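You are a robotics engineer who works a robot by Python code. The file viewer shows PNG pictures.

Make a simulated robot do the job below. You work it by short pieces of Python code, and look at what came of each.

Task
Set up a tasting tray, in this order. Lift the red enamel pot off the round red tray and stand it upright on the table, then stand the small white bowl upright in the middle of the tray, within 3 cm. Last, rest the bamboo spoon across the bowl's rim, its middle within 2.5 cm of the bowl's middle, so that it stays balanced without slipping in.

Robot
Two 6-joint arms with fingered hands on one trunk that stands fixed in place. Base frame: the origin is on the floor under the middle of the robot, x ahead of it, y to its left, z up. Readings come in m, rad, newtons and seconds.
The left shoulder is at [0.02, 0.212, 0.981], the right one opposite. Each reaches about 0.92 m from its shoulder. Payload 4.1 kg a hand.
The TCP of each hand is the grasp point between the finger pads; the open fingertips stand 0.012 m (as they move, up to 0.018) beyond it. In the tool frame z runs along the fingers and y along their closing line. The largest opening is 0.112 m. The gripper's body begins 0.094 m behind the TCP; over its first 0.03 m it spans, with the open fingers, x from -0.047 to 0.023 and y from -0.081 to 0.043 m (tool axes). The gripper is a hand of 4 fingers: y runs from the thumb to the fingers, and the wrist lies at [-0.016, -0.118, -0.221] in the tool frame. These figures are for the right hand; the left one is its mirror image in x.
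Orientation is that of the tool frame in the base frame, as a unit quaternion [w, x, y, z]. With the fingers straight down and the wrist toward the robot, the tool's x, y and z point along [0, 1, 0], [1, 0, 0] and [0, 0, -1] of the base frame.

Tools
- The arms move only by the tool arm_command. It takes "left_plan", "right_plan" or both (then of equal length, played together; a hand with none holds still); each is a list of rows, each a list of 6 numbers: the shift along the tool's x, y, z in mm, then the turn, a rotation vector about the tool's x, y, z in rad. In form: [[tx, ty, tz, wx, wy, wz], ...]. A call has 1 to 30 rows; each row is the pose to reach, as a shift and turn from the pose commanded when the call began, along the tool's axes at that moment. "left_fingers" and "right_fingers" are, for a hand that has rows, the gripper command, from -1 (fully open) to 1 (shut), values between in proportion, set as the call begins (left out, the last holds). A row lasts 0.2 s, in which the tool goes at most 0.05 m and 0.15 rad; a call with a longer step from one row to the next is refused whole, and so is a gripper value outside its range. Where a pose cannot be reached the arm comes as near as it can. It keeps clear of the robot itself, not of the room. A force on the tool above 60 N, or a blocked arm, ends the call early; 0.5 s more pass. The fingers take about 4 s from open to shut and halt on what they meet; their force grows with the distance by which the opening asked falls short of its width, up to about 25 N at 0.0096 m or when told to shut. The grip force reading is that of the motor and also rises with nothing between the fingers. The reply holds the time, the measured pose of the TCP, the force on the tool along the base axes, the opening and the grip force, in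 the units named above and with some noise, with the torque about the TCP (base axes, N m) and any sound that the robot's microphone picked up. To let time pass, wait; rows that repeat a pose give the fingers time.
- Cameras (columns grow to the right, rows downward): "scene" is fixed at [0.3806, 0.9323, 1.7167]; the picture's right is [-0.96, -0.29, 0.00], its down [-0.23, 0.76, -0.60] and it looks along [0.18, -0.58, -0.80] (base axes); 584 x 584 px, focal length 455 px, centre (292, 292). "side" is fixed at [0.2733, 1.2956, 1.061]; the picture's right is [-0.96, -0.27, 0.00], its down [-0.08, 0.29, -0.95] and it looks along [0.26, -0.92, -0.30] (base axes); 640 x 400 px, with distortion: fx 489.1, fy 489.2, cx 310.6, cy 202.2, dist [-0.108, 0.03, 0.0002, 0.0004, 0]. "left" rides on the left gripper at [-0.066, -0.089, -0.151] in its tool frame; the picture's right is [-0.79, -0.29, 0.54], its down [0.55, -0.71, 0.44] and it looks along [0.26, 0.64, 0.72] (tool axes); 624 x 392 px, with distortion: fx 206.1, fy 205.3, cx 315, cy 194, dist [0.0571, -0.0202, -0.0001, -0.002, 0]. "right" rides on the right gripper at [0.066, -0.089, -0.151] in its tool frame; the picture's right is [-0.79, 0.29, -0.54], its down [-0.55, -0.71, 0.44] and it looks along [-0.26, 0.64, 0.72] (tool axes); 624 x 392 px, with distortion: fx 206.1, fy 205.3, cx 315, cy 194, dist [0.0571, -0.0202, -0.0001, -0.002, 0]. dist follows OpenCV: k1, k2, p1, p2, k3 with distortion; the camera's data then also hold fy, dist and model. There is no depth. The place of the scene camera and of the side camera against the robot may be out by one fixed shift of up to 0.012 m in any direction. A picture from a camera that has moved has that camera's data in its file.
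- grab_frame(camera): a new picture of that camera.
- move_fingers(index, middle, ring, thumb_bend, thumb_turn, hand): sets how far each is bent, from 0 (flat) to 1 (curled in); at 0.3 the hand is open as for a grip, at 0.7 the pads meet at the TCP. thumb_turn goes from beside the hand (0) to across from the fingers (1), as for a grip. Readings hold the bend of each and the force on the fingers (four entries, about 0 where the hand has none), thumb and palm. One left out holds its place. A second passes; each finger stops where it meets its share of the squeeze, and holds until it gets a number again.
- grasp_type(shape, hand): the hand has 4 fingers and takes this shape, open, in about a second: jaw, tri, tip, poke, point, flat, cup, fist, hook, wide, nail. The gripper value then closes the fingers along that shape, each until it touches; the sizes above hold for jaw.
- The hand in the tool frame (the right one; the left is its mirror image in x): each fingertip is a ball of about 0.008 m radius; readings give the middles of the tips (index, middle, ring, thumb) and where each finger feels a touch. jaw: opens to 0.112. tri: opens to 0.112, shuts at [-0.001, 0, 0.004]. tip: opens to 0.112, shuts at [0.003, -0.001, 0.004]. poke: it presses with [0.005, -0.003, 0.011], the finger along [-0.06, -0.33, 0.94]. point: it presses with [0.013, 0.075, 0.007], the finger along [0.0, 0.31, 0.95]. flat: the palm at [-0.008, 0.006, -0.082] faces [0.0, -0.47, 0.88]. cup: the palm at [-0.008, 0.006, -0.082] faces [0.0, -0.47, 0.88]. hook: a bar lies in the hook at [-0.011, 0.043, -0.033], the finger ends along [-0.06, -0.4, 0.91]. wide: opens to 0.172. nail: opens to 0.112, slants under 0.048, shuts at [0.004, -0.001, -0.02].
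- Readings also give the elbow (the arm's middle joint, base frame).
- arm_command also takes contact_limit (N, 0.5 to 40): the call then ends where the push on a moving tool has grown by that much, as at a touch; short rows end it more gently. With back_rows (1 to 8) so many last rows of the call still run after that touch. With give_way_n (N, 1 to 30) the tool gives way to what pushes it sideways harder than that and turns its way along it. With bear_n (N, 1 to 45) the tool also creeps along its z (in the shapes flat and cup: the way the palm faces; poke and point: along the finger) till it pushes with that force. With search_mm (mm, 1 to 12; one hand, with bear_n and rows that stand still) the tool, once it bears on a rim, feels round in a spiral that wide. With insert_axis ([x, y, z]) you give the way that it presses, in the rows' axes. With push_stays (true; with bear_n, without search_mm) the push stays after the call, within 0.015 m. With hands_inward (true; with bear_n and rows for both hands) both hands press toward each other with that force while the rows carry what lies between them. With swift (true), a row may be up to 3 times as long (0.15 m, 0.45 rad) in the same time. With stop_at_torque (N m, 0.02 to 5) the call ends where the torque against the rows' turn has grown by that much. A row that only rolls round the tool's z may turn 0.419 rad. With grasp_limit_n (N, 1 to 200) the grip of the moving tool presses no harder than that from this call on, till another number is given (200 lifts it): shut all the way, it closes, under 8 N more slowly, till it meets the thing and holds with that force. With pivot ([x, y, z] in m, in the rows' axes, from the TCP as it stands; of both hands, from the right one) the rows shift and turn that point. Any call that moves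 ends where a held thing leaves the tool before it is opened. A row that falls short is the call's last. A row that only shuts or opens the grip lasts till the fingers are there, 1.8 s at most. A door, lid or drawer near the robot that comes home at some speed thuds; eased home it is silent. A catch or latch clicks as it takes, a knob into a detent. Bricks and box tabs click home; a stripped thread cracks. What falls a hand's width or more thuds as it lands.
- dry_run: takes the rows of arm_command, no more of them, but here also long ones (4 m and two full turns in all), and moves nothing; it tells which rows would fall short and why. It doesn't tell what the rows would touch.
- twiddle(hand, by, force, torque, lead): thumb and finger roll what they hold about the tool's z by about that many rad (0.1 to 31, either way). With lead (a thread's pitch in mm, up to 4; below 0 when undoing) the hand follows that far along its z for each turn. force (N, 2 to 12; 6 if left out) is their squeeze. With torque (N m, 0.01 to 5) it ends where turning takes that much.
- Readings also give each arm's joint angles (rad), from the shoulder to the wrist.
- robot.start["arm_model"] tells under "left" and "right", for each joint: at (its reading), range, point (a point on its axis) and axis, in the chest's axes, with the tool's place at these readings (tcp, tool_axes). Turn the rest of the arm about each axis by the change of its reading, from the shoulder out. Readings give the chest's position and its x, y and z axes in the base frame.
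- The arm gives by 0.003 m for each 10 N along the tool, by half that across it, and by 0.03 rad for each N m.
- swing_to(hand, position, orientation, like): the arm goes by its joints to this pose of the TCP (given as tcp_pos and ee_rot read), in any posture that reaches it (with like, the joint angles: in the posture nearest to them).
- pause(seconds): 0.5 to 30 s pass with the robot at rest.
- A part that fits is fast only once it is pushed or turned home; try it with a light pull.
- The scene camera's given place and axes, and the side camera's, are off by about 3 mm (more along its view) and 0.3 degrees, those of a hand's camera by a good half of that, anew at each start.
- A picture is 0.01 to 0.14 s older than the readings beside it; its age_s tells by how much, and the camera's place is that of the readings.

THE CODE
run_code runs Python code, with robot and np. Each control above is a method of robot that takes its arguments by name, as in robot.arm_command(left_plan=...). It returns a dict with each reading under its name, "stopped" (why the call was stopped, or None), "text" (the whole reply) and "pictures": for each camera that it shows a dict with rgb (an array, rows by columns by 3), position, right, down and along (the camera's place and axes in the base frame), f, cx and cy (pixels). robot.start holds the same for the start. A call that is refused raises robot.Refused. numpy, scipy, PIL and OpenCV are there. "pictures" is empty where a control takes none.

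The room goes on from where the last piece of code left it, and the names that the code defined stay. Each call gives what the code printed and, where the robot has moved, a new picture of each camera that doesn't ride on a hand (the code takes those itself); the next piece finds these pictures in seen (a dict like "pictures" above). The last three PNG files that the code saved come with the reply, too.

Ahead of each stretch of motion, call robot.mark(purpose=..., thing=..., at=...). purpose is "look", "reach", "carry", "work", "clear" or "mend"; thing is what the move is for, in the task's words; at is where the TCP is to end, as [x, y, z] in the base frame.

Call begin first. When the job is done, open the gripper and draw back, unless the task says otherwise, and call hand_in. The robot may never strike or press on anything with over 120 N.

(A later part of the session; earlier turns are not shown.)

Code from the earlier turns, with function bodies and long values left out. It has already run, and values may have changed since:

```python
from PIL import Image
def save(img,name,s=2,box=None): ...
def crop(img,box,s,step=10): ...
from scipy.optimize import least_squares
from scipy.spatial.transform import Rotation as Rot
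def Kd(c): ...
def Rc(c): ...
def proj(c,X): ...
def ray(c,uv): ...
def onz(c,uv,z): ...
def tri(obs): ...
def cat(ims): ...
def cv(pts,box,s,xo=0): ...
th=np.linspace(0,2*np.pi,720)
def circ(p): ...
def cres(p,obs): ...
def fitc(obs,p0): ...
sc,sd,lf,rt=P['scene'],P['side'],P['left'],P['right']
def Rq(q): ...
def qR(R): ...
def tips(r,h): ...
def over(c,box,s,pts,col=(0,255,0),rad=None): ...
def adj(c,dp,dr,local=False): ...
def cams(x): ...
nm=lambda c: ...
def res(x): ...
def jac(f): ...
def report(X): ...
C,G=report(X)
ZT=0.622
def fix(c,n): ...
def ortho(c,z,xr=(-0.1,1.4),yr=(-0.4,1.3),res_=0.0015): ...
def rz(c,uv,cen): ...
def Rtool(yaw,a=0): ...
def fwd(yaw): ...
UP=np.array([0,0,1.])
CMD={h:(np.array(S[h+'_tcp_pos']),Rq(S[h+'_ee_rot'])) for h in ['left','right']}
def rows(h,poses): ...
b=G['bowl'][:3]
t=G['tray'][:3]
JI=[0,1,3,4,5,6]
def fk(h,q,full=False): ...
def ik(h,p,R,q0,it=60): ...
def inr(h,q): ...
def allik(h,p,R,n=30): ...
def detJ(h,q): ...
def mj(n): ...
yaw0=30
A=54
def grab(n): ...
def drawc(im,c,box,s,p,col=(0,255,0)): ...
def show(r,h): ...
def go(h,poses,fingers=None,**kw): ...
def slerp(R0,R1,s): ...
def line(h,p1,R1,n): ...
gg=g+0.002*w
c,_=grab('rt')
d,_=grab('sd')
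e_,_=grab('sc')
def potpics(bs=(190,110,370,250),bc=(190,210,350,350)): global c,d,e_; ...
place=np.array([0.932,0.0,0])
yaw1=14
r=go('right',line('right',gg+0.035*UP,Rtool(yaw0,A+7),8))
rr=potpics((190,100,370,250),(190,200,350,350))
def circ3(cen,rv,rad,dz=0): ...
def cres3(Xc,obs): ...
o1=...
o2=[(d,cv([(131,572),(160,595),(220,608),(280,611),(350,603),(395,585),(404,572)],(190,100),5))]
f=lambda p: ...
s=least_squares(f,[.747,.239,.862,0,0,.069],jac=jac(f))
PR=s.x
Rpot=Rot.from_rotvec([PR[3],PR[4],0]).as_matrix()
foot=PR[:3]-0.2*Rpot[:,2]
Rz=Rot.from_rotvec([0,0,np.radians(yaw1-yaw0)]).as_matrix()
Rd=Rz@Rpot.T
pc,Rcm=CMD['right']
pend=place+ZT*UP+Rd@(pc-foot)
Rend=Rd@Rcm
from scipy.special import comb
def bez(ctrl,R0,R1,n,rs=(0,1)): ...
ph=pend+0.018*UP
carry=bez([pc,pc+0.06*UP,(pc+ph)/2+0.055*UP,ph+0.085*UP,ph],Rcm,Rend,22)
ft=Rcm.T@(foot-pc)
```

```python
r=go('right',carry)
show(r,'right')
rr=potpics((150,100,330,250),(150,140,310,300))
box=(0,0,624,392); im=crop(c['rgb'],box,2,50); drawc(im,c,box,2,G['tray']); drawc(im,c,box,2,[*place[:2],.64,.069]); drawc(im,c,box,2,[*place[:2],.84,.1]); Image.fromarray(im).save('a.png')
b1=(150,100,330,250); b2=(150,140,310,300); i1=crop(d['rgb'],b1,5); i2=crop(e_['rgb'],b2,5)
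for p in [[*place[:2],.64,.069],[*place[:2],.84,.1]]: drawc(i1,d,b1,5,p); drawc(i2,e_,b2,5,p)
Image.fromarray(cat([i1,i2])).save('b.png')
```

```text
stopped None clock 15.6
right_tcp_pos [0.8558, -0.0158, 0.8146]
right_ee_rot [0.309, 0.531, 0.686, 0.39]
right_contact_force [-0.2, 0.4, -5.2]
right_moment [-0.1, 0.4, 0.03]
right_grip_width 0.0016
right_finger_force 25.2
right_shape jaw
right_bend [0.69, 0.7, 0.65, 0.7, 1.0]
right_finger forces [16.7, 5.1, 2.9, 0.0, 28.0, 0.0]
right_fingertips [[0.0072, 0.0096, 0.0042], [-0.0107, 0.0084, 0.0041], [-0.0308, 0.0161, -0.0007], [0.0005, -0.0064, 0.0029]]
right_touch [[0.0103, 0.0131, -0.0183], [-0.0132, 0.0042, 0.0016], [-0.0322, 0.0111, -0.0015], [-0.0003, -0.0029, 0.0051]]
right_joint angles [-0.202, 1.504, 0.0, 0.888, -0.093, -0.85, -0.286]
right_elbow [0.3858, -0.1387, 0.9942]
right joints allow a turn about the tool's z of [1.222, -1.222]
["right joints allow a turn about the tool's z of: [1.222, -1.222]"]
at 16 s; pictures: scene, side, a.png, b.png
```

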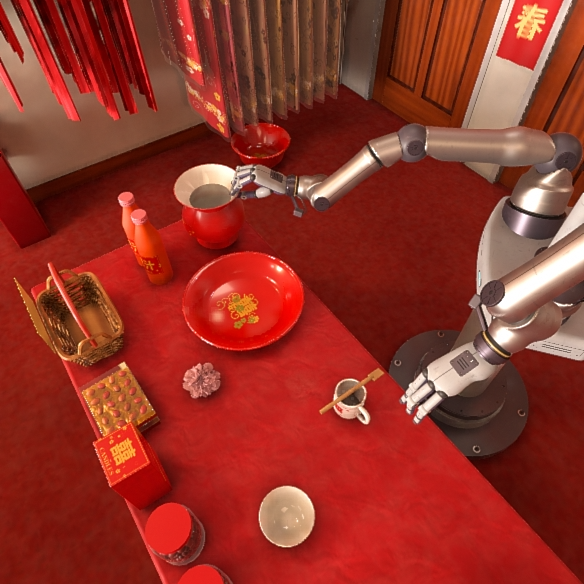

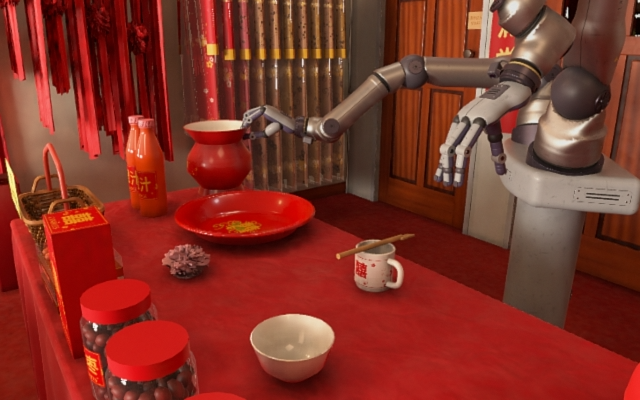

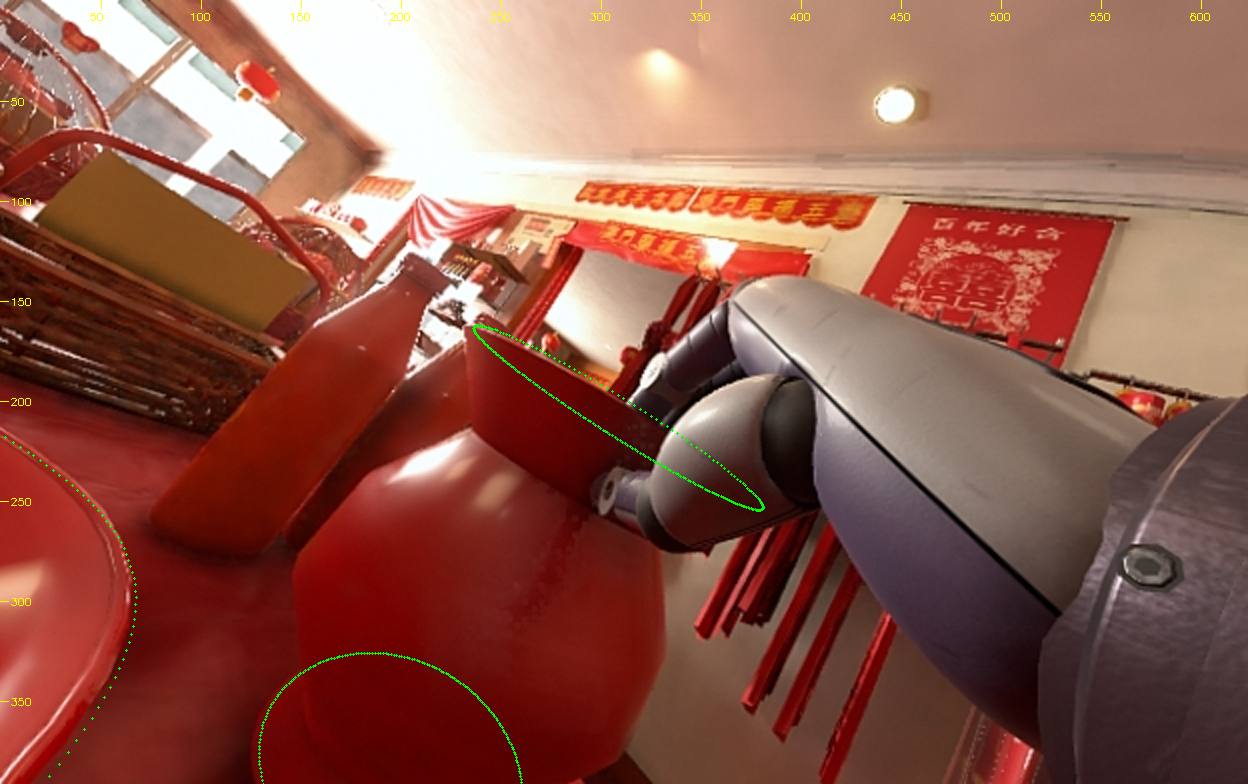

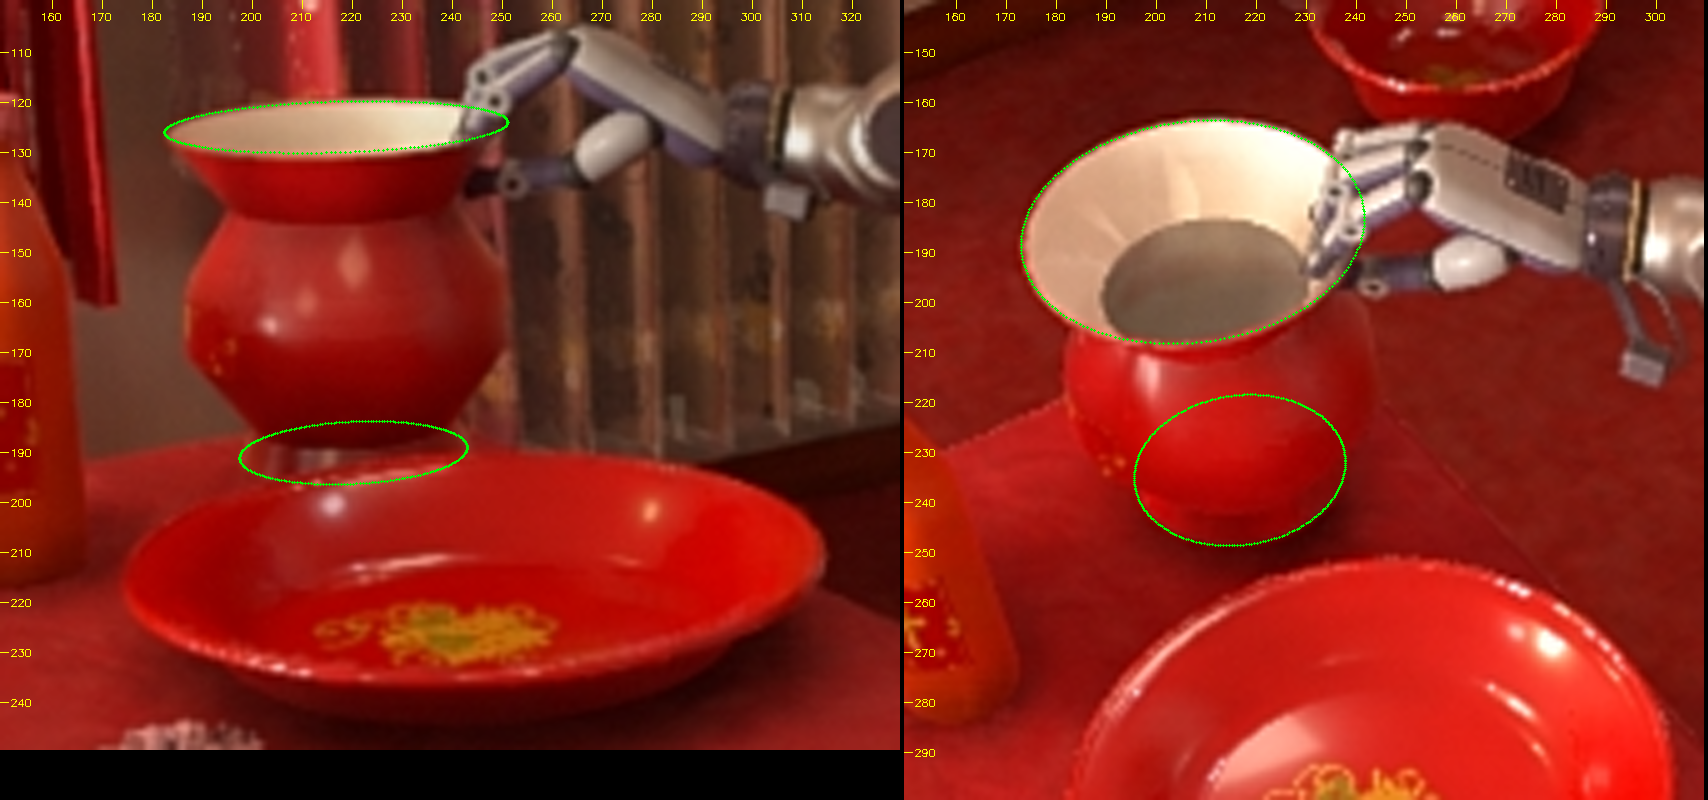

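```python
p0,R0=CMD['right']
dz=np.cumsum([3,4,4,3,2,2,1.5,1.5,1.5,1.5,1.5,1.5,1.5])/1000
r=go('right',[(p0-z*UP,R0) for z in dz],contact_limit=4.0)
show(r,'right')
```

```text
stopped stopped in row 10 (right hand): the force on the tool changed by as much as was asked; the commanded pose now lies on the row's line, as far along as the tool got clock 18.2
right_tcp_pos [0.8547, -0.0155, 0.7961]
right_ee_rot [0.31, 0.531, 0.685, 0.391]
right_contact_force [0.4, -1.0, -2.0]
right_moment [-0.06, 0.37, 0.02]
right_grip_width 0.0016
right_finger_force 24.6
right_shape jaw
right_bend [0.69, 0.7, 0.65, 0.7, 1.0]
right_finger forces [16.9, 5.4, 2.7, 0.0, 26.4, 0.0]
right_fingertips [[0.0072, 0.0096, 0.0042], [-0.0107, 0.0084, 0.0041], [-0.0308, 0.0161, -0.0007], [0.0005, -0.0064, 0.0029]]
right_touch [[0.0103, 0.0129, -0.0169], [-0.0133, 0.0038, 0.0015], [-0.0317, 0.0105, -0.0021], [-0.0013, -0.0024, 0.0052]]
right_joint angles [-0.19, 1.55, 0.0, 0.848, -0.108, -0.857, -0.276]
right_elbow [0.3872, -0.1373, 0.976]
right joints allow a turn about the tool's z of [1.222, -1.047]
["right joints allow a turn about the tool's z of: [1.222, -1.047]", "stopped in row 10 (right hand): the force on the tool changed by as much as was asked; the commanded pose now lies on the row's line, as far along as the tool got"]
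at 18 s; pictures: scene, side
```

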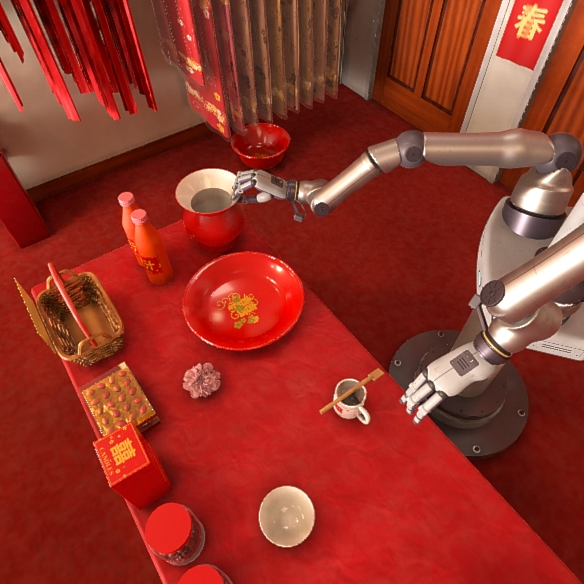

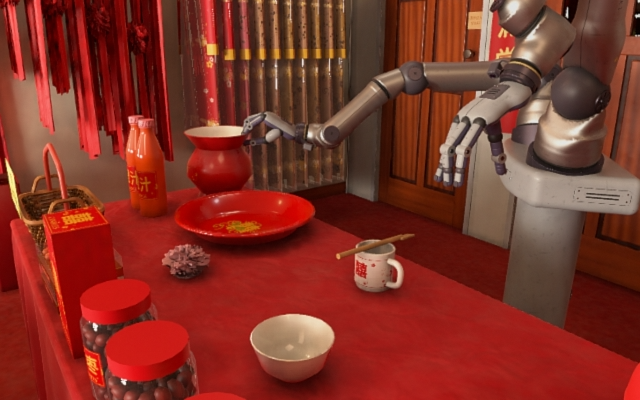

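```python
park=np.array([0.68,-0.13,0.93])
robot.mark(purpose='clear',thing='red enamel pot',at=park.tolist())
p0,R0=CMD['right']
w1=-np.sin(np.radians(40))*fwd(yaw1)+np.cos(np.radians(40))*UP
back=bez([p0,p0+0.08*w1,p0+0.14*w1,park],R0,R0,12)
print(robot.dry_run(right_plan=rows('right',back))['text'])
r=go('right',[CMD['right']],fingers=0.25); show(r,'right')
if r['right_grip_width']>0.03 and max(r['right_finger forces'])<1:
    r=go('right',back); show(r,'right')
```

```text
every row is in reach
right fingertips at the last pose, as now bent (base frame): [[0.687, -0.121, 0.934], [0.691, -0.138, 0.933], [0.696, -0.156, 0.942], [0.68, -0.13, 0.921]]
stopped None clock 20.5
right_tcp_pos [0.8555, -0.0155, 0.7935]
right_ee_rot [0.308, 0.532, 0.686, 0.39]
right_contact_force [-1.1, -0.6, -0.1]
right_mean force [-0.02, -0.2, -0.13]
right_moment [0.01, -0.01, -0.02]
right_grip_width 0.0437
right_finger_force 0.0
right_shape jaw
right_bend [0.55, 0.55, 0.55, 0.54, 1.0]
right_finger forces [0.1, 0.1, 0.0, 0.0, 0.0, 0.1]
right_fingertips [[0.009, 0.0287, 0.0041], [-0.0112, 0.028, 0.0037], [-0.0308, 0.029, 0.0002], [0.0001, -0.0308, 0.0025]]
right_joint angles [-0.192, 1.552, 0.0, 0.845, -0.105, -0.852, -0.278]
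right_elbow [0.385, -0.1349, 0.9789]
right joints allow a turn about the tool's z of [1.222, -1.047]
["right joints allow a turn about the tool's z of: [1.222, -1.047]"]
stopped None clock 23.4
right_tcp_pos [0.6828, -0.129, 0.9286]
right_ee_rot [0.308, 0.532, 0.686, 0.389]
right_contact_force [0.3, -0.3, -0.7]
right_moment [0.0, -0.01, -0.01]
right_grip_width 0.0437
right_finger_force 0.0
right_shape jaw
right_bend [0.55, 0.55, 0.55, 0.54, 1.0]
right_finger forces [0.1, 0.1, 0.1, 0.0, 0.0, 0.0]
right_fingertips [[0.009, 0.0287, 0.0041], [-0.0112, 0.028, 0.0037], [-0.0308, 0.029, 0.0002], [0.0001, -0.0308, 0.0025]]
right_joint angles [-0.126, 0.846, 0.0, 2.04, -0.147, -1.342, -0.311]
right_elbow [0.3245, -0.2507, 1.1978]
right joints allow a turn about the tool's z of [3.142, -2.443]
["right joints allow a turn about the tool's z of: [3.142, -2.443]"]
at 23 s; pictures: scene, side
```

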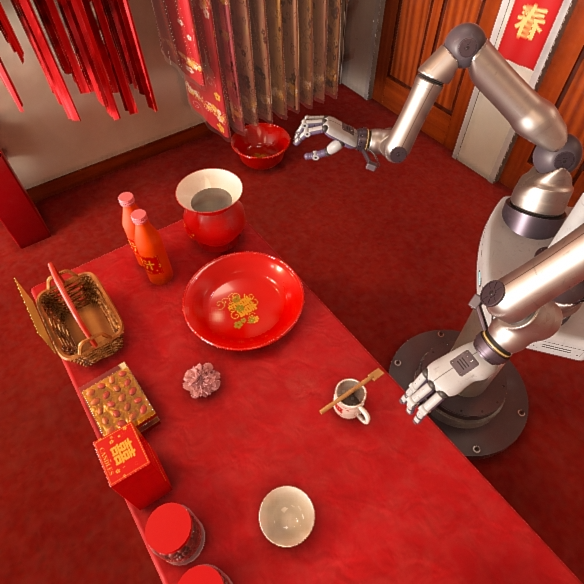

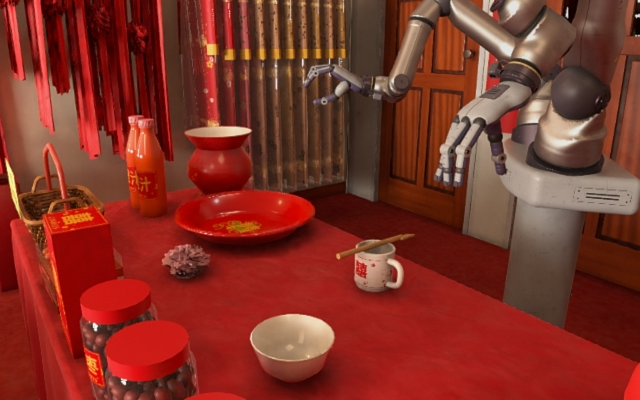

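```python
def track(h,poses,q0):
    q=np.array(q0,float); out=[]
    for p,R in poses:
        q,e=ik(h,p,R,q); out.append(np.r_[q[JI],detJ(h,q),e])
    return np.array(out)
yb=15; Rb=Rtool(yb); bg=np.array([b[0],b[1],0.671])-0.001*Rb[:,0]
bpre=bg+0.075*UP-0.012*fwd(50)
qb,e=ik('left',bpre,Rb,[0.9,0.98,0,0.97,0.3,0.37,-0.8])
tg=np.array([t[0],t[1],0.675])
print(np.round(track('left',[(bpre,Rb),(bg,Rb)]+bez([bg,bg+0.14*UP,(bg+tg)/2+0.1*UP,tg+0.14*UP,tg],Rb,Rtool(-22),12),qb),3))
robot.mark(purpose='reach',thing='small white bowl',at=bg.tolist())
r=robot.grasp_type(shape='wide',hand='left')
r=robot.swing_to(hand='left',position=bpre.tolist(),orientation=[float(v) for v in qR(Rb)],like=qb.tolist())
CMD['left']=(bpre,Rb); show(r,'left'); print(bpre)
c,_=grab('lf'); box=(0,0,624,392); im=crop(c['rgb'],box,2,50); drawc(im,c,box,2,G['bowl']); Image.fromarray(im).save('a.png')
```

```text
[[ 0.898  0.841  0.985  0.368  0.565 -0.987 -0.026  0.   ]
 [ 0.925  1.025  0.822  0.412  0.556 -1.047 -0.023  0.   ]
 [ 0.921  1.002  0.833  0.406  0.572 -1.046 -0.024  0.   ]
 [ 0.892  0.929  0.896  0.388  0.588 -1.035 -0.026  0.   ]
 [ 0.817  0.837  1.031  0.358  0.548 -1.007 -0.026  0.   ]
 [ 0.706  0.772  1.173  0.308  0.474 -0.948 -0.025  0.   ]
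 [ 0.571  0.747  1.283  0.223  0.395 -0.843 -0.021  0.   ]
 [ 0.429  0.766  1.343  0.099  0.332 -0.689 -0.018  0.   ]
 [ 0.296  0.826  1.34  -0.038  0.3   -0.523 -0.015  0.   ]
 [ 0.186  0.921  1.263 -0.131  0.309 -0.408 -0.015  0.   ]
 [ 0.106  1.045  1.122 -0.153  0.351 -0.378 -0.015  0.   ]
 [ 0.069  1.179  0.957 -0.121  0.399 -0.419 -0.016  0.   ]
 [ 0.072  1.276  0.841 -0.068  0.426 -0.498 -0.015  0.   ]
 [ 0.079  1.307  0.804 -0.043  0.435 -0.537 -0.015  0.   ]]
stopped None clock 27.2
left_tcp_pos [0.4526, 0.7407, 0.7452]
left_ee_rot [-0.001, 0.609, 0.793, 0.001]
left_contact_force [-0.4, 0.2, 0.1]
left_moment [-0.02, 0.02, -0.02]
left_grip_width 0.1714
left_finger_force 0.1
left_shape wide
left_bend [0.12, 0.13, 0.11, 0.0, 1.0]
left_finger forces [0.0, 0.1, 0.1, 0.1, 0.0, 0.0]
left_fingertips [[-0.0153, 0.0935, -0.0194], [0.0105, 0.0942, -0.0193], [0.0375, 0.094, -0.0228], [-0.0005, -0.0928, -0.0188]]
left_joint angles [0.897, 0.841, 0.0, 0.986, 0.367, 0.564, -0.986]
left_elbow [0.2066, 0.5138, 1.1066]
[0.4522 0.7405 0.746 ]
at 27 s; pictures: scene, side, a.png
```

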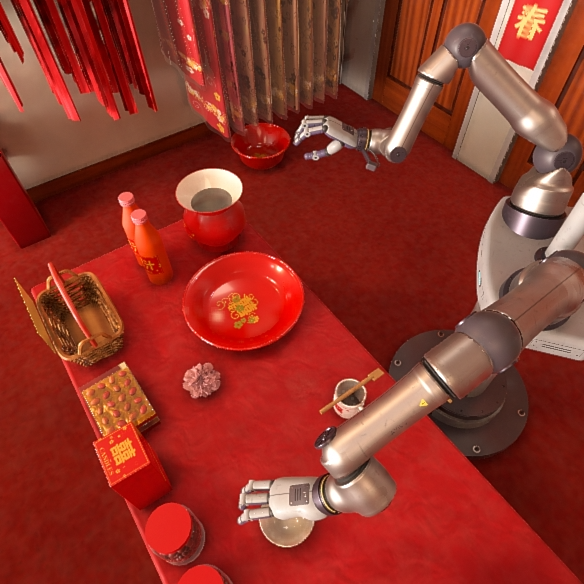

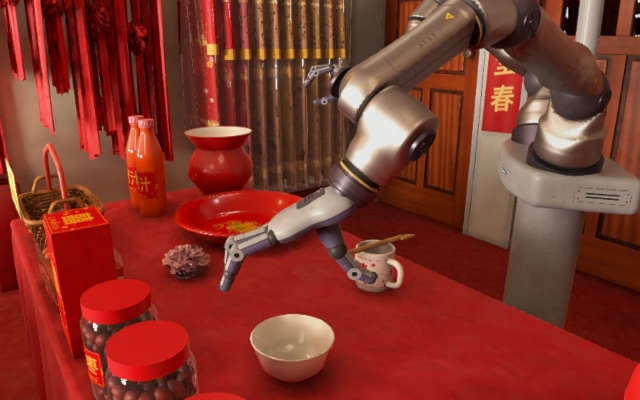

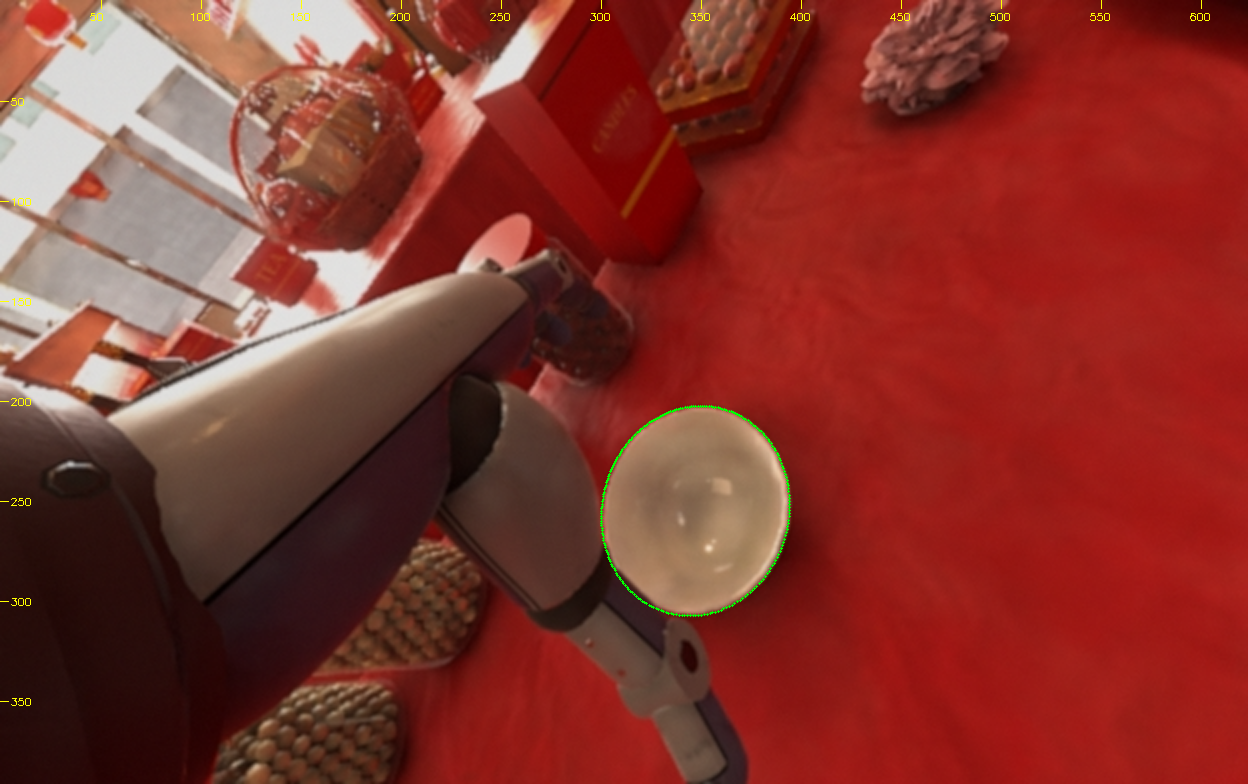

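```python
bg[2]=0.669
r=go('left',bez([bpre,bg+0.04*UP,bg],Rb,Rb,7),fingers=-0.62); show(r,'left'); print(bg)
def bowlpics(bs=(200,220,400,400)):
    global c,d,e_
    c,_=grab('lf'); d,_=grab('sd'); e_,_=grab('sc')
    Image.fromarray(crop(c['rgb'],(220,100,470,392),3,50)).save('a.png')
    Image.fromarray(crop(d['rgb'],bs,5)).save('b.png')
bowlpics()
```

```text
stopped None clock 29.1
left_tcp_pos [0.4606, 0.7508, 0.6694]
left_ee_rot [0.0, 0.609, 0.793, 0.001]
left_contact_force [0.5, 1.0, 0.2]
left_moment [0.01, -0.02, 0.02]
left_grip_width 0.1384
left_finger_force 0.0
left_shape wide
left_bend [0.24, 0.23, 0.22, 0.0, 1.0]
left_finger forces [0.0, 0.1, 0.5, 0.1, 0.0, 0.0]
left_fingertips [[-0.0123, 0.0768, -0.004], [0.011, 0.0781, -0.0042], [0.0351, 0.0771, -0.0072], [0.0006, -0.078, -0.0051]]
left_touch [None, None, [0.0316, 0.0846, -0.0025], None]
left_joint angles [0.925, 1.026, 0.0, 0.822, 0.414, 0.552, -1.051]
left_elbow [0.224, 0.5212, 1.0398]
left joints allow a turn about the tool's z of [0.349, -0.175]
["left joints allow a turn about the tool's z of: [0.349, -0.175]"]
[0.46   0.7497 0.669 ]
at 29 s; pictures: scene, side, a.png, b.png
```

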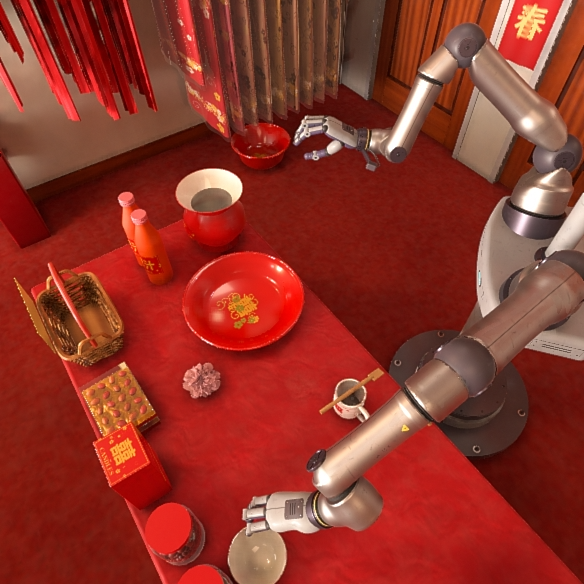

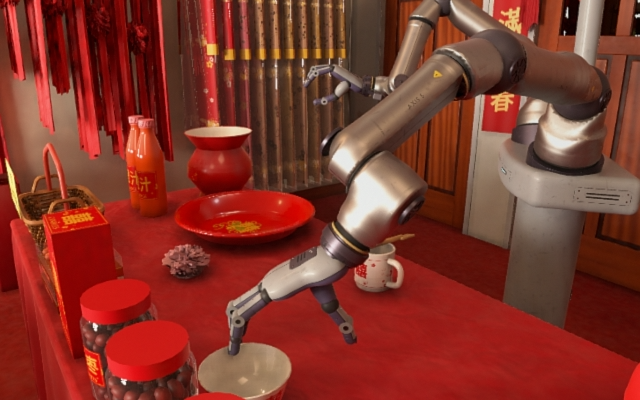

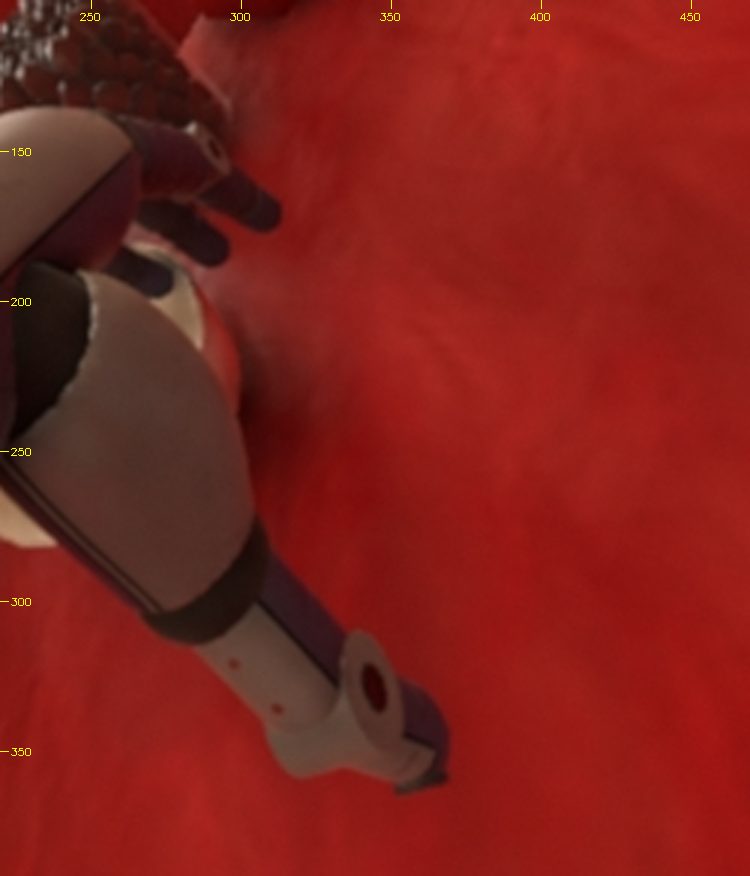

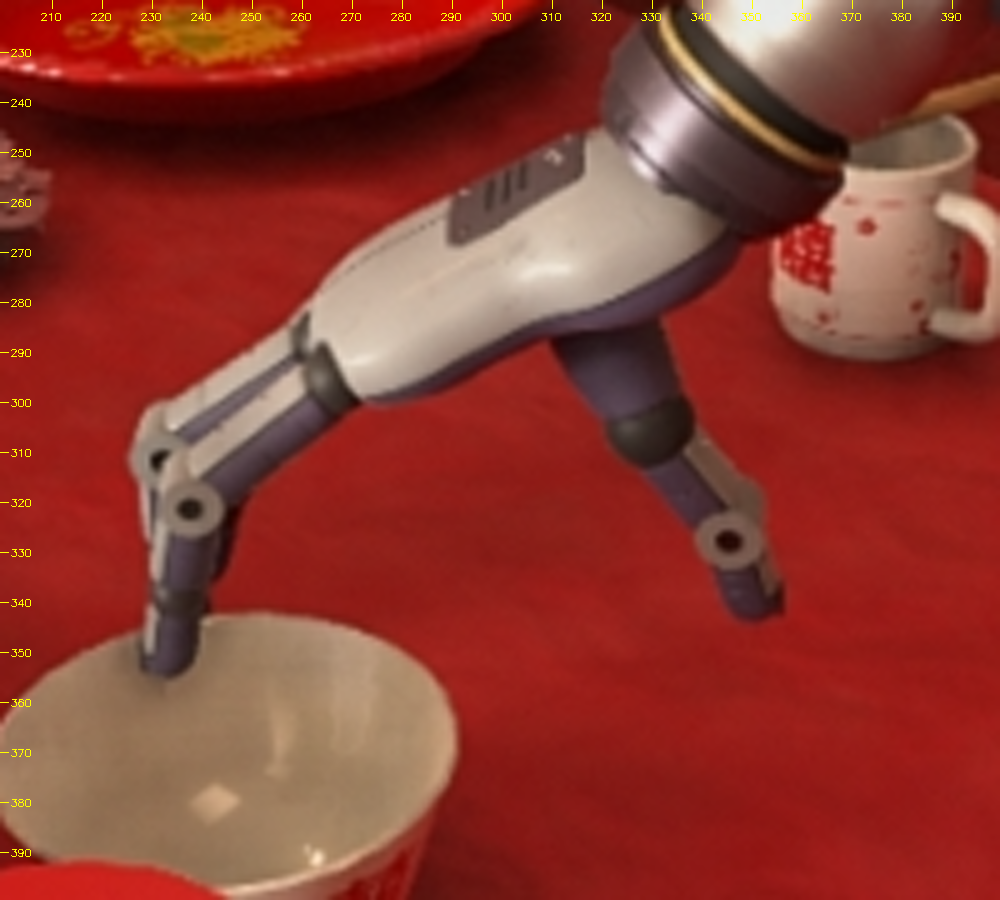

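```python
print(r['text'])
c,_=grab('lf'); d,_=grab('sd'); e_,_=grab('sc')
Image.fromarray(cat([crop(e_['rgb'],(215,490,305,584),9),crop(d['rgb'],(190,320,300,400),8)])).save('a.png')
Image.fromarray(crop(c['rgb'],(0,0,624,392),2,50)).save('b.png')
df=lambda a,b:np.clip(np.abs(a.astype(int)-b.astype(int))*3,0,255).astype(np.uint8)
Image.fromarray(cat([df(e_['rgb'],sc['rgb']),df(d['rgb'],sd['rgb'])])).save('c.png')
print({k:v['age_s'] for k,v in r['pictures'].items()})
```

```text
clock: 29.1
left_tcp_pos: [0.4606, 0.7508, 0.6694]
left_ee_rot: [0.0, 0.609, 0.793, 0.001]
left_contact_force: [0.5, 1.0, 0.2]
left_moment: [0.01, -0.02, 0.02]
left_grip_width: 0.1384
left_finger_force: 0.0
left_shape: wide
left_bend: [0.24, 0.23, 0.22, 0.0, 1.0]
left_finger forces: [0.0, 0.1, 0.5, 0.1, 0.0, 0.0]
left_fingertips: [[-0.0123, 0.0768, -0.004], [0.011, 0.0781, -0.0042], [0.0351, 0.0771, -0.0072], [0.0006, -0.078, -0.0051]]
left_touch: [-, -, [0.0316, 0.0846, -0.0025], -]
left_joint angles: [0.925, 1.026, 0.0, 0.822, 0.414, 0.552, -1.051]
left_elbow: [0.224, 0.5212, 1.0398]
right_tcp_pos: [0.6826, -0.129, 0.9285]
right_ee_rot: [0.308, 0.532, 0.686, 0.39]
right_contact_force: [0.9, 0.2, -0.1]
right_moment: [0.0, -0.03, -0.01]
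right_grip_width: 0.0437
right_finger_force: 0.1
right_shape: jaw
right_bend: [0.55, 0.55, 0.55, 0.54, 1.0]
right_finger forces: [0.0, 0.1, 0.0, 0.0, 0.0, 0.0]
right_fingertips: [[0.009, 0.0287, 0.0041], [-0.0112, 0.028, 0.0037], [-0.0308, 0.029, 0.0002], [0.0001, -0.0308, 0.0025]]
right_joint angles: [-0.126, 0.846, 0.0, 2.04, -0.147, -1.342, -0.311]
right_elbow: [0.3245, -0.2507, 1.1978]
left joints allow a turn about the tool's z of: [0.349, -0.175]
chest position: [0.0003, 0.0009, 0.9814]
chest axes: [[1.0, 0.0001, 0.0], [-0.0001, 1.0, 0.0], [0.0, 0.0, 1.0]]
{}
at 29 s; pictures: a.png, b.png, c.png
```

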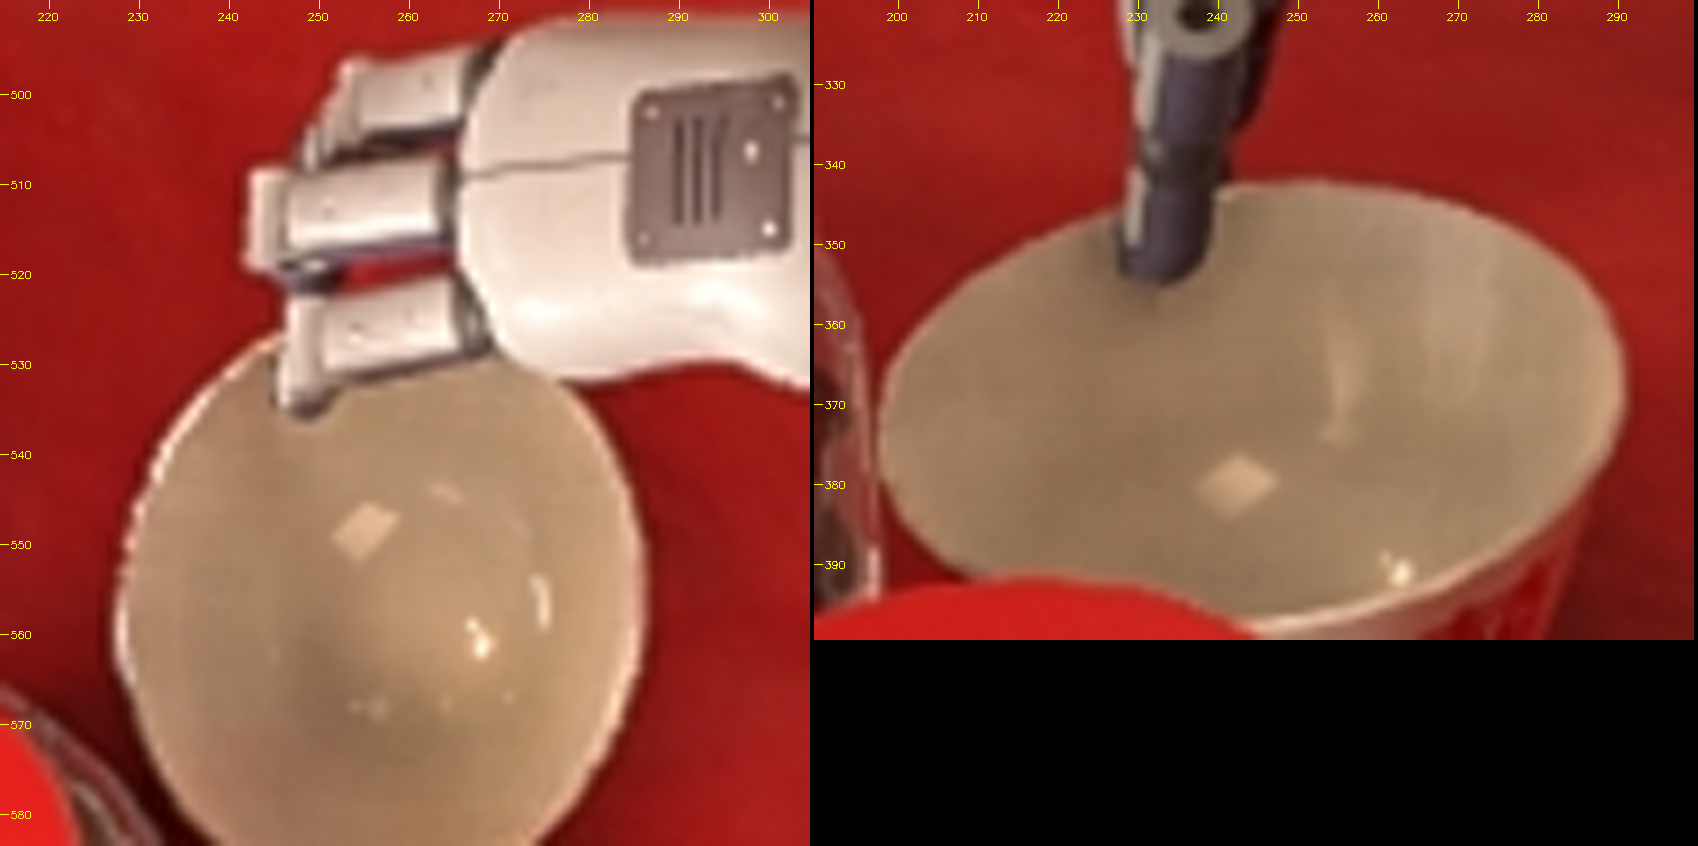

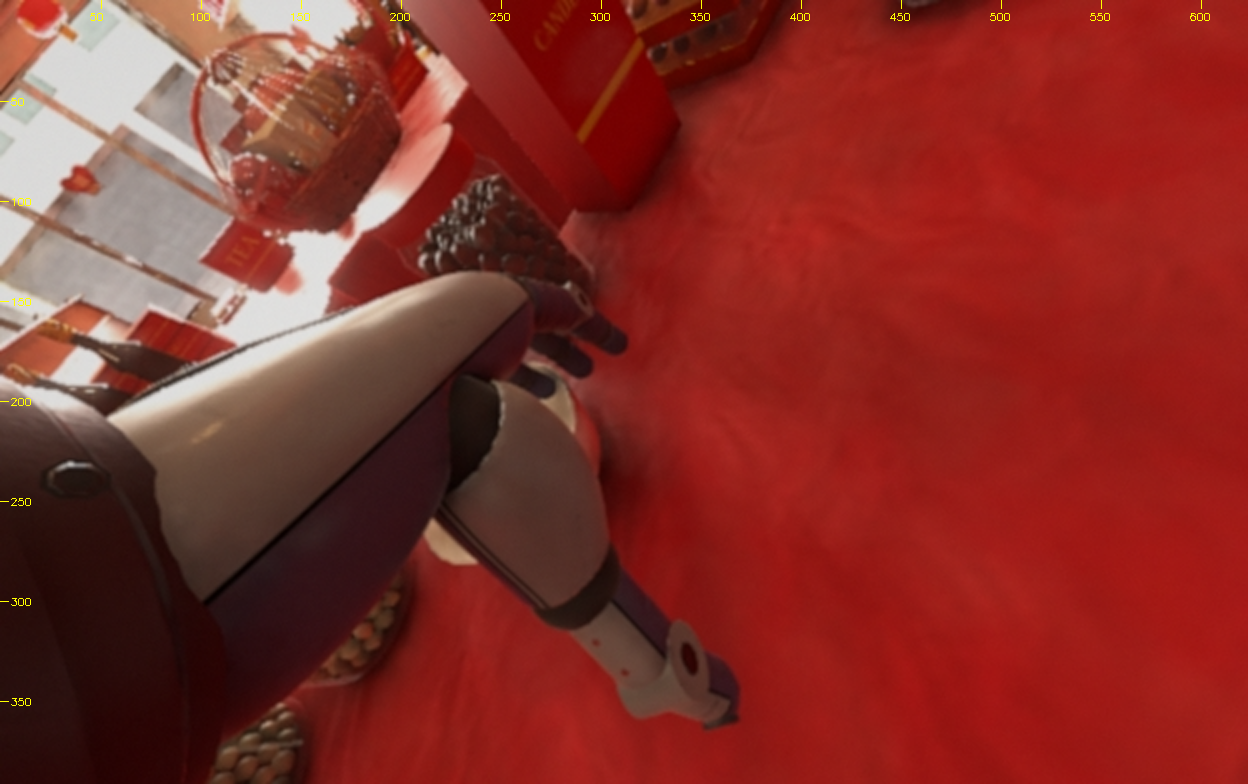

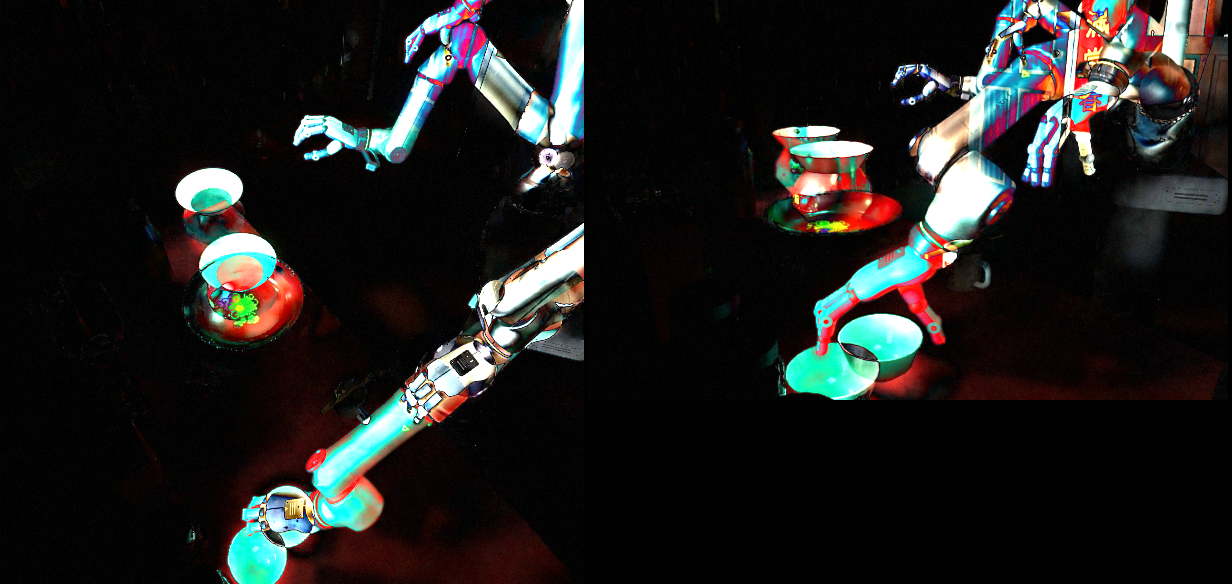

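```python
ob=[(e_,cv([(265,335),(200,392),(150,470),(122,560),(114,630),(128,730),(170,805),(210,843),(545,838),(600,765),(635,680),(648,590),(635,500),(600,425),(565,387)],(215,490),9)),
    (d,cv([(878,430),(895,360),(970,278),(1060,230),(1240,183),(1320,179),(1420,190),(1520,230),(1600,305),(1626,390),(1605,470),(1530,555),(1420,608),(1320,632),(895,510),(950,565)],(190,320),8,814))]
f=lambda p:cres3(circ3(p[:3],p[3:5],0.0586),ob)
s=least_squares(f,[.5,.83,.68,0,0],jac=jac(f)); print(s.x,np.sqrt(np.mean(s.fun**2))); B2=s.x
print(tips(r,'left'))
j1=fitc([(C['sc'],cv([(1135,437),(1060,462),(1015,530),(1003,590),(1025,665),(1100,697),(1170,676),(1225,605),(1237,540),(1205,468)],(85,415),5,704)),(C['sd'],cv([(301,630),(350,565),(450,520),(570,503),(670,520),(722,575),(680,635),(570,685),(450,697),(350,680)],(30,195),6))],[.66,.86,.76,.045]); print(j1)
o=cv([(448,930),(480,865),(570,800),(680,763),(780,752),(480,985),(570,1015),(680,1020),(800,995)],(30,195),6)
q=onz(C['sd'],o,j1[0][2]); s=least_squares(lambda p:np.linalg.norm(q[:,:2]-p[:2],axis=1)-j1[0][3],[.55,.93]); print('jar2',s.x,s.fun); j2=s.x
print('jar3 edge',onz(C['sd'],[(190,398),(215,392.5),(243,398)],j1[0][2]))
qn=np.array(r['left_joint angles'])
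for y in [-10,0,10,20,30,40,50]:
    print(y,[(a,np.round(q[JI],2).tolist(),round(detJ('left',q),4),round(e,4)) for a in [0,10] for q,e in [ik('left',np.array([B2[0],B2[1],.669]),Rtool(y,a),qn)]])
```

```text
[0.4938 0.8372 0.6797 0.0101 0.0066] 0.42604862907243346
[[0.538  0.7587 0.6735]
 [0.5332 0.7816 0.6737]
 [0.526  0.8046 0.6768]
 [0.3851 0.7312 0.6744]]
(array([0.6611, 0.8502, 0.764 , 0.0434]), np.float64(0.5455122001796169))
jar2 [0.5618 0.9282] [ 0.0012 -0.0004 -0.0015 -0.0017 -0.0011  0.0007 -0.0015 -0.0019 -0.0015]
jar3 edge [[0.4754 0.9948 0.764 ]
 [0.4575 0.9814 0.764 ]
 [0.4305 0.9807 0.764 ]]
-10 [(0, [0.99, 1.34, 0.02, 0.35, 1.26, -1.25], np.float64(0.0082), np.float64(0.1114)), (10, [1.05, 1.35, 0.02, 0.53, 1.23, -1.35], np.float64(0.0058), np.float64(0.1083))]
0 [(0, [0.98, 1.35, 0.02, 0.31, 1.15, -1.09], np.float64(0.0083), np.float64(0.0907)), (10, [1.03, 1.36, 0.02, 0.51, 1.1, -1.21], np.float64(0.0057), np.float64(0.0822))]
10 [(0, [0.96, 1.36, 0.02, 0.26, 1.04, -0.91], np.float64(0.0085), np.float64(0.0708)), (10, [1.01, 1.37, 0.02, 0.46, 0.96, -1.06], np.float64(0.0057), np.float64(0.0574))]
20 [(0, [0.94, 1.37, 0.02, 0.18, 0.95, -0.72], np.float64(0.009), np.float64(0.0521)), (10, [0.98, 1.38, 0.02, 0.39, 0.83, -0.88], np.float64(0.006), np.float64(0.0338))]
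30 [(0, [0.92, 1.37, 0.05, 0.08, 0.85, -0.51], np.float64(0.0079), np.float64(0.0366)), (10, [0.95, 1.21, 0.47, 0.37, 0.48, -0.79], np.float64(-0.0109), np.float64(0.0053))]
40 [(0, [0.89, 1.29, 0.31, -0.06, 0.65, -0.26], np.float64(-0.0026), np.float64(0.0285)), (10, [0.91, 1.2, 0.56, 0.09, 0.31, -0.41], np.float64(-0.0076), np.float64(0.0))]
50 [(0, [0.86, 1.42, 0.03, -0.21, 0.77, -0.01], np.float64(0.0113), np.float64(0.015)), (10, [0.86, 1.14, 0.81, -0.23, 0.13, 0.05], np.float64(-0.0031), np.float64(0.0542))]
at 29 s; pictures: none, as the robot has not moved
```

```python
bc=np.array([B2[0],B2[1],0]); tc=np.array([t[0],t[1],0])
f2=lambda L:[(np.round(q[JI],2).tolist(),round(float(detJ('left',q)),4)) for q in L]
for y in [20,35,50,65,80]:
    print('bowl',y,f2(allik('left',bc-0.05*fwd(y)+0.66*UP,Rtool(y,36),40)))
for y in [-35,-20,0,20,35]:
    print('tray',y,f2(allik('left',tc-0.05*fwd(y)+0.664*UP,Rtool(y,36),40)))
for a in [0,10,20]:
    print('spoon',a,f2(allik('left',np.array([.39,.451,.707]),Rtool(-38,a),40)))
    for y in [-38,-20,0,20]: print('   on bowl',y,f2(allik('left',tc+0.69*UP,Rtool(y,a),40)))
```

```text
bowl 20 [([1.23, 1.21, 0.66, 1.63, 0.8, -2.16], -0.0291), ([1.18, 1.16, 1.18, -1.06, -0.88, 0.36], 0.0367)]
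bowl 35 [([1.21, 1.11, 1.06, 2.24, 0.72, -2.71], -0.0324), ([1.05, 1.08, 1.39, -0.51, -0.87, 0.03], 0.0417)]
bowl 50 [([0.91, 1.07, 1.4, -0.01, -0.88, -0.22], 0.0413)]
bowl 65 [([0.8, 1.11, 1.28, 0.46, -0.9, -0.46], 0.0405)]
bowl 80 [([0.87, 1.17, 1.37, -2.54, 1.1, 2.75], -0.0469), ([0.72, 1.2, 1.02, 0.9, -0.94, -0.74], 0.0403)]
tray -35 [([0.46, 1.29, 0.95, 1.51, 0.81, -2.38], -0.038), ([0.43, 1.24, 1.45, -1.19, -0.86, 0.15], 0.0394)]
tray -20 [([0.46, 1.23, 1.29, 2.11, 0.75, -2.92], -0.0353), ([0.3, 1.2, 1.65, -0.62, -0.93, -0.17], 0.0424)]
tray 0 [([0.38, 1.24, 1.61, 2.83, 1.02, 2.87], -0.0411), ([0.11, 1.24, 1.69, -0.01, -1.07, -0.36], 0.0426)]
tray 20 [([-0.06, 1.33, 1.51, 0.54, -1.14, -0.49], 0.0442)]
tray 35 [([0.02, 1.39, 1.6, -2.49, 1.36, 2.76], -0.0464), ([-0.15, 1.42, 1.25, 0.91, -1.17, -0.66], 0.0465)]
spoon 0 [([0.74, 0.64, 1.78, 0.81, 0.55, -2.16], -0.0278), ([0.88, 0.6, 2.17, -1.79, -0.44, 0.24], 0.0163)]
   on bowl -38 [([0.11, 1.45, 0.34, 0.16, 0.87, -0.94], -0.0083), ([0.29, 1.4, 0.56, -2.83, -0.75, 1.91], 0.0115), ([0.11, 1.58, 0.04, 0.14, 1.04, -0.9], 0.0093)]
   on bowl -20 [([0.07, 1.27, 0.87, -0.11, 0.4, -0.44], -0.0143)]
   on bowl 0 [([0.12, 1.18, 1.28, -1.67, 0.2, 1.36], -0.0102)]
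   on bowl 20 [([0.06, 1.21, 1.28, -1.7, 0.45, 1.72], -0.0214), ([0.11, 1.27, 0.79, 2.24, -0.54, -2.35], 0.0255)]
spoon 10 [([0.86, 0.68, 1.74, 1.0, 0.73, -2.42], -0.0352), ([0.96, 0.63, 2.16, -1.75, -0.63, 0.12], 0.0238)]
   on bowl -38 [([0.17, 1.32, 0.63, 0.49, 0.65, -1.26], -0.0218), ([0.32, 1.26, 1.02, -2.23, -0.47, 1.3], 0.0144)]
   on bowl -20 [([0.11, 1.21, 0.99, 0.38, 0.21, -0.94], -0.0124), ([0.14, 1.17, 1.3, -0.88, -0.13, 0.29], 0.0103)]
   on bowl 0 [([0.23, 1.16, 1.31, -2.86, 0.21, 2.45], -0.0128), ([0.19, 1.18, 1.02, 2.17, -0.11, -2.56], 0.0093)]
   on bowl 20 [([0.11, 1.18, 1.42, -2.3, 0.55, 2.26], -0.0299), ([0.05, 1.22, 0.97, 1.66, -0.45, -1.74], 0.0236)]
spoon 20 [([0.96, 0.74, 1.69, 1.11, 0.92, -2.58], -0.0424), ([1.05, 0.7, 2.13, -1.77, -0.83, 0.05], 0.0307)]
   on bowl -38 [([0.25, 1.29, 0.71, 0.86, 0.63, -1.64], -0.0265), ([0.32, 1.23, 1.21, -1.63, -0.51, 0.7], 0.0214)]
   on bowl -20 [([0.23, 1.19, 0.99, 1.33, 0.27, -1.94], -0.0159), ([0.16, 1.16, 1.39, -0.62, -0.37, -0.0], 0.0223)]
   on bowl 0 [([0.05, 1.17, 1.29, 0.41, -0.37, -0.7], 0.0168)]
   on bowl 20 [([0.14, 1.2, 1.49, -2.61, 0.74, 2.54], -0.0373), ([-0.01, 1.23, 1.15, 1.04, -0.57, -1.08], 0.0269)]
at 29 s; pictures: none, as the robot has not moved
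```

```python
yb=52; AB=38; Rb=Rtool(yb,AB)
bg=bc-0.0505*fwd(yb)+0.657*UP-0.001*Rb[:,0]
wb=-np.sin(np.radians(21))*fwd(yb)+np.cos(np.radians(21))*UP
bpre=bg+0.10*wb
qb,e=ik('left',bpre,Rb,[0.91,1.07,0,1.4,0,-0.88,-0.22])
p0,R0=CMD['left']; pl=p0+0.06*UP-0.008*fwd(10)
ql,e2=ik('left',pl,R0,qn)
tp=np.array(r['left_fingertips'])
zmin=[(fk('left',ql+(qb-ql)*s)[0]+tp@fk('left',ql+(qb-ql)*s)[1].T) for s in np.linspace(0,1,11)]
print(e,e2,[round(z[:,2].min(),3) for z in zmin],[round(np.linalg.norm(z[:,:2]-j2,axis=1).min(),3) for z in zmin],[round(np.linalg.norm(z[:,:2]-j1[0][:2],axis=1).min(),3) for z in zmin])
ok=min(z[:,2].min() for z in zmin)>0.70 and min(np.linalg.norm(z[:,:2]-j2,axis=1).min() for z in zmin)>0.08 and min(np.linalg.norm(z[:,:2]-j1[0][:2],axis=1).min() for z in zmin)>0.08
if ok:
    robot.mark(purpose='mend',thing='small white bowl',at=bpre.tolist())
    r=go('left',line('left',pl,R0,5)); show(r,'left')
    if not r['stopped'] and max(r['left_finger forces'])<0.4:
        r=robot.swing_to(hand='left',position=bpre.tolist(),orientation=[float(v) for v in qR(Rb)],like=qb.tolist()); CMD['left']=(bpre,Rb)
        r=robot.grasp_type(shape='tri',hand='left'); show(r,'left'); print(bpre)
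    c,_=grab('lf'); box=(0,0,624,392); im=crop(c['rgb'],box,2,50); drawc(im,c,box,2,[*B2[:2],.6804,.0586]); Image.fromarray(im).save('a.png')
    d,_=grab('sd'); box=(180,210,400,400); im=crop(d['rgb'],box,5); drawc(im,d,box,5,[*B2[:2],.6804,.0586]); Image.fromarray(im).save('b.png')
```

```text
1.9142653340986276e-07 1.2131516283939973e-07 [np.float64(0.733), np.float64(0.721), np.float64(0.71), np.float64(0.701), np.float64(0.695), np.float64(0.69), np.float64(0.688), np.float64(0.689), np.float64(0.692), np.float64(0.698), np.float64(0.706)] [np.float64(0.134), np.float64(0.121), np.float64(0.113), np.float64(0.108), np.float64(0.107), np.float64(0.109), np.float64(0.111), np.float64(0.115), np.float64(0.121), np.float64(0.13), np.float64(0.141)] [np.float64(0.152), np.float64(0.151), np.float64(0.151), np.float64(0.15), np.float64(0.152), np.float64(0.154), np.float64(0.158), np.float64(0.162), np.float64(0.167), np.float64(0.173), np.float64(0.18)]
at 29 s; pictures: none, as the robot has not moved
```

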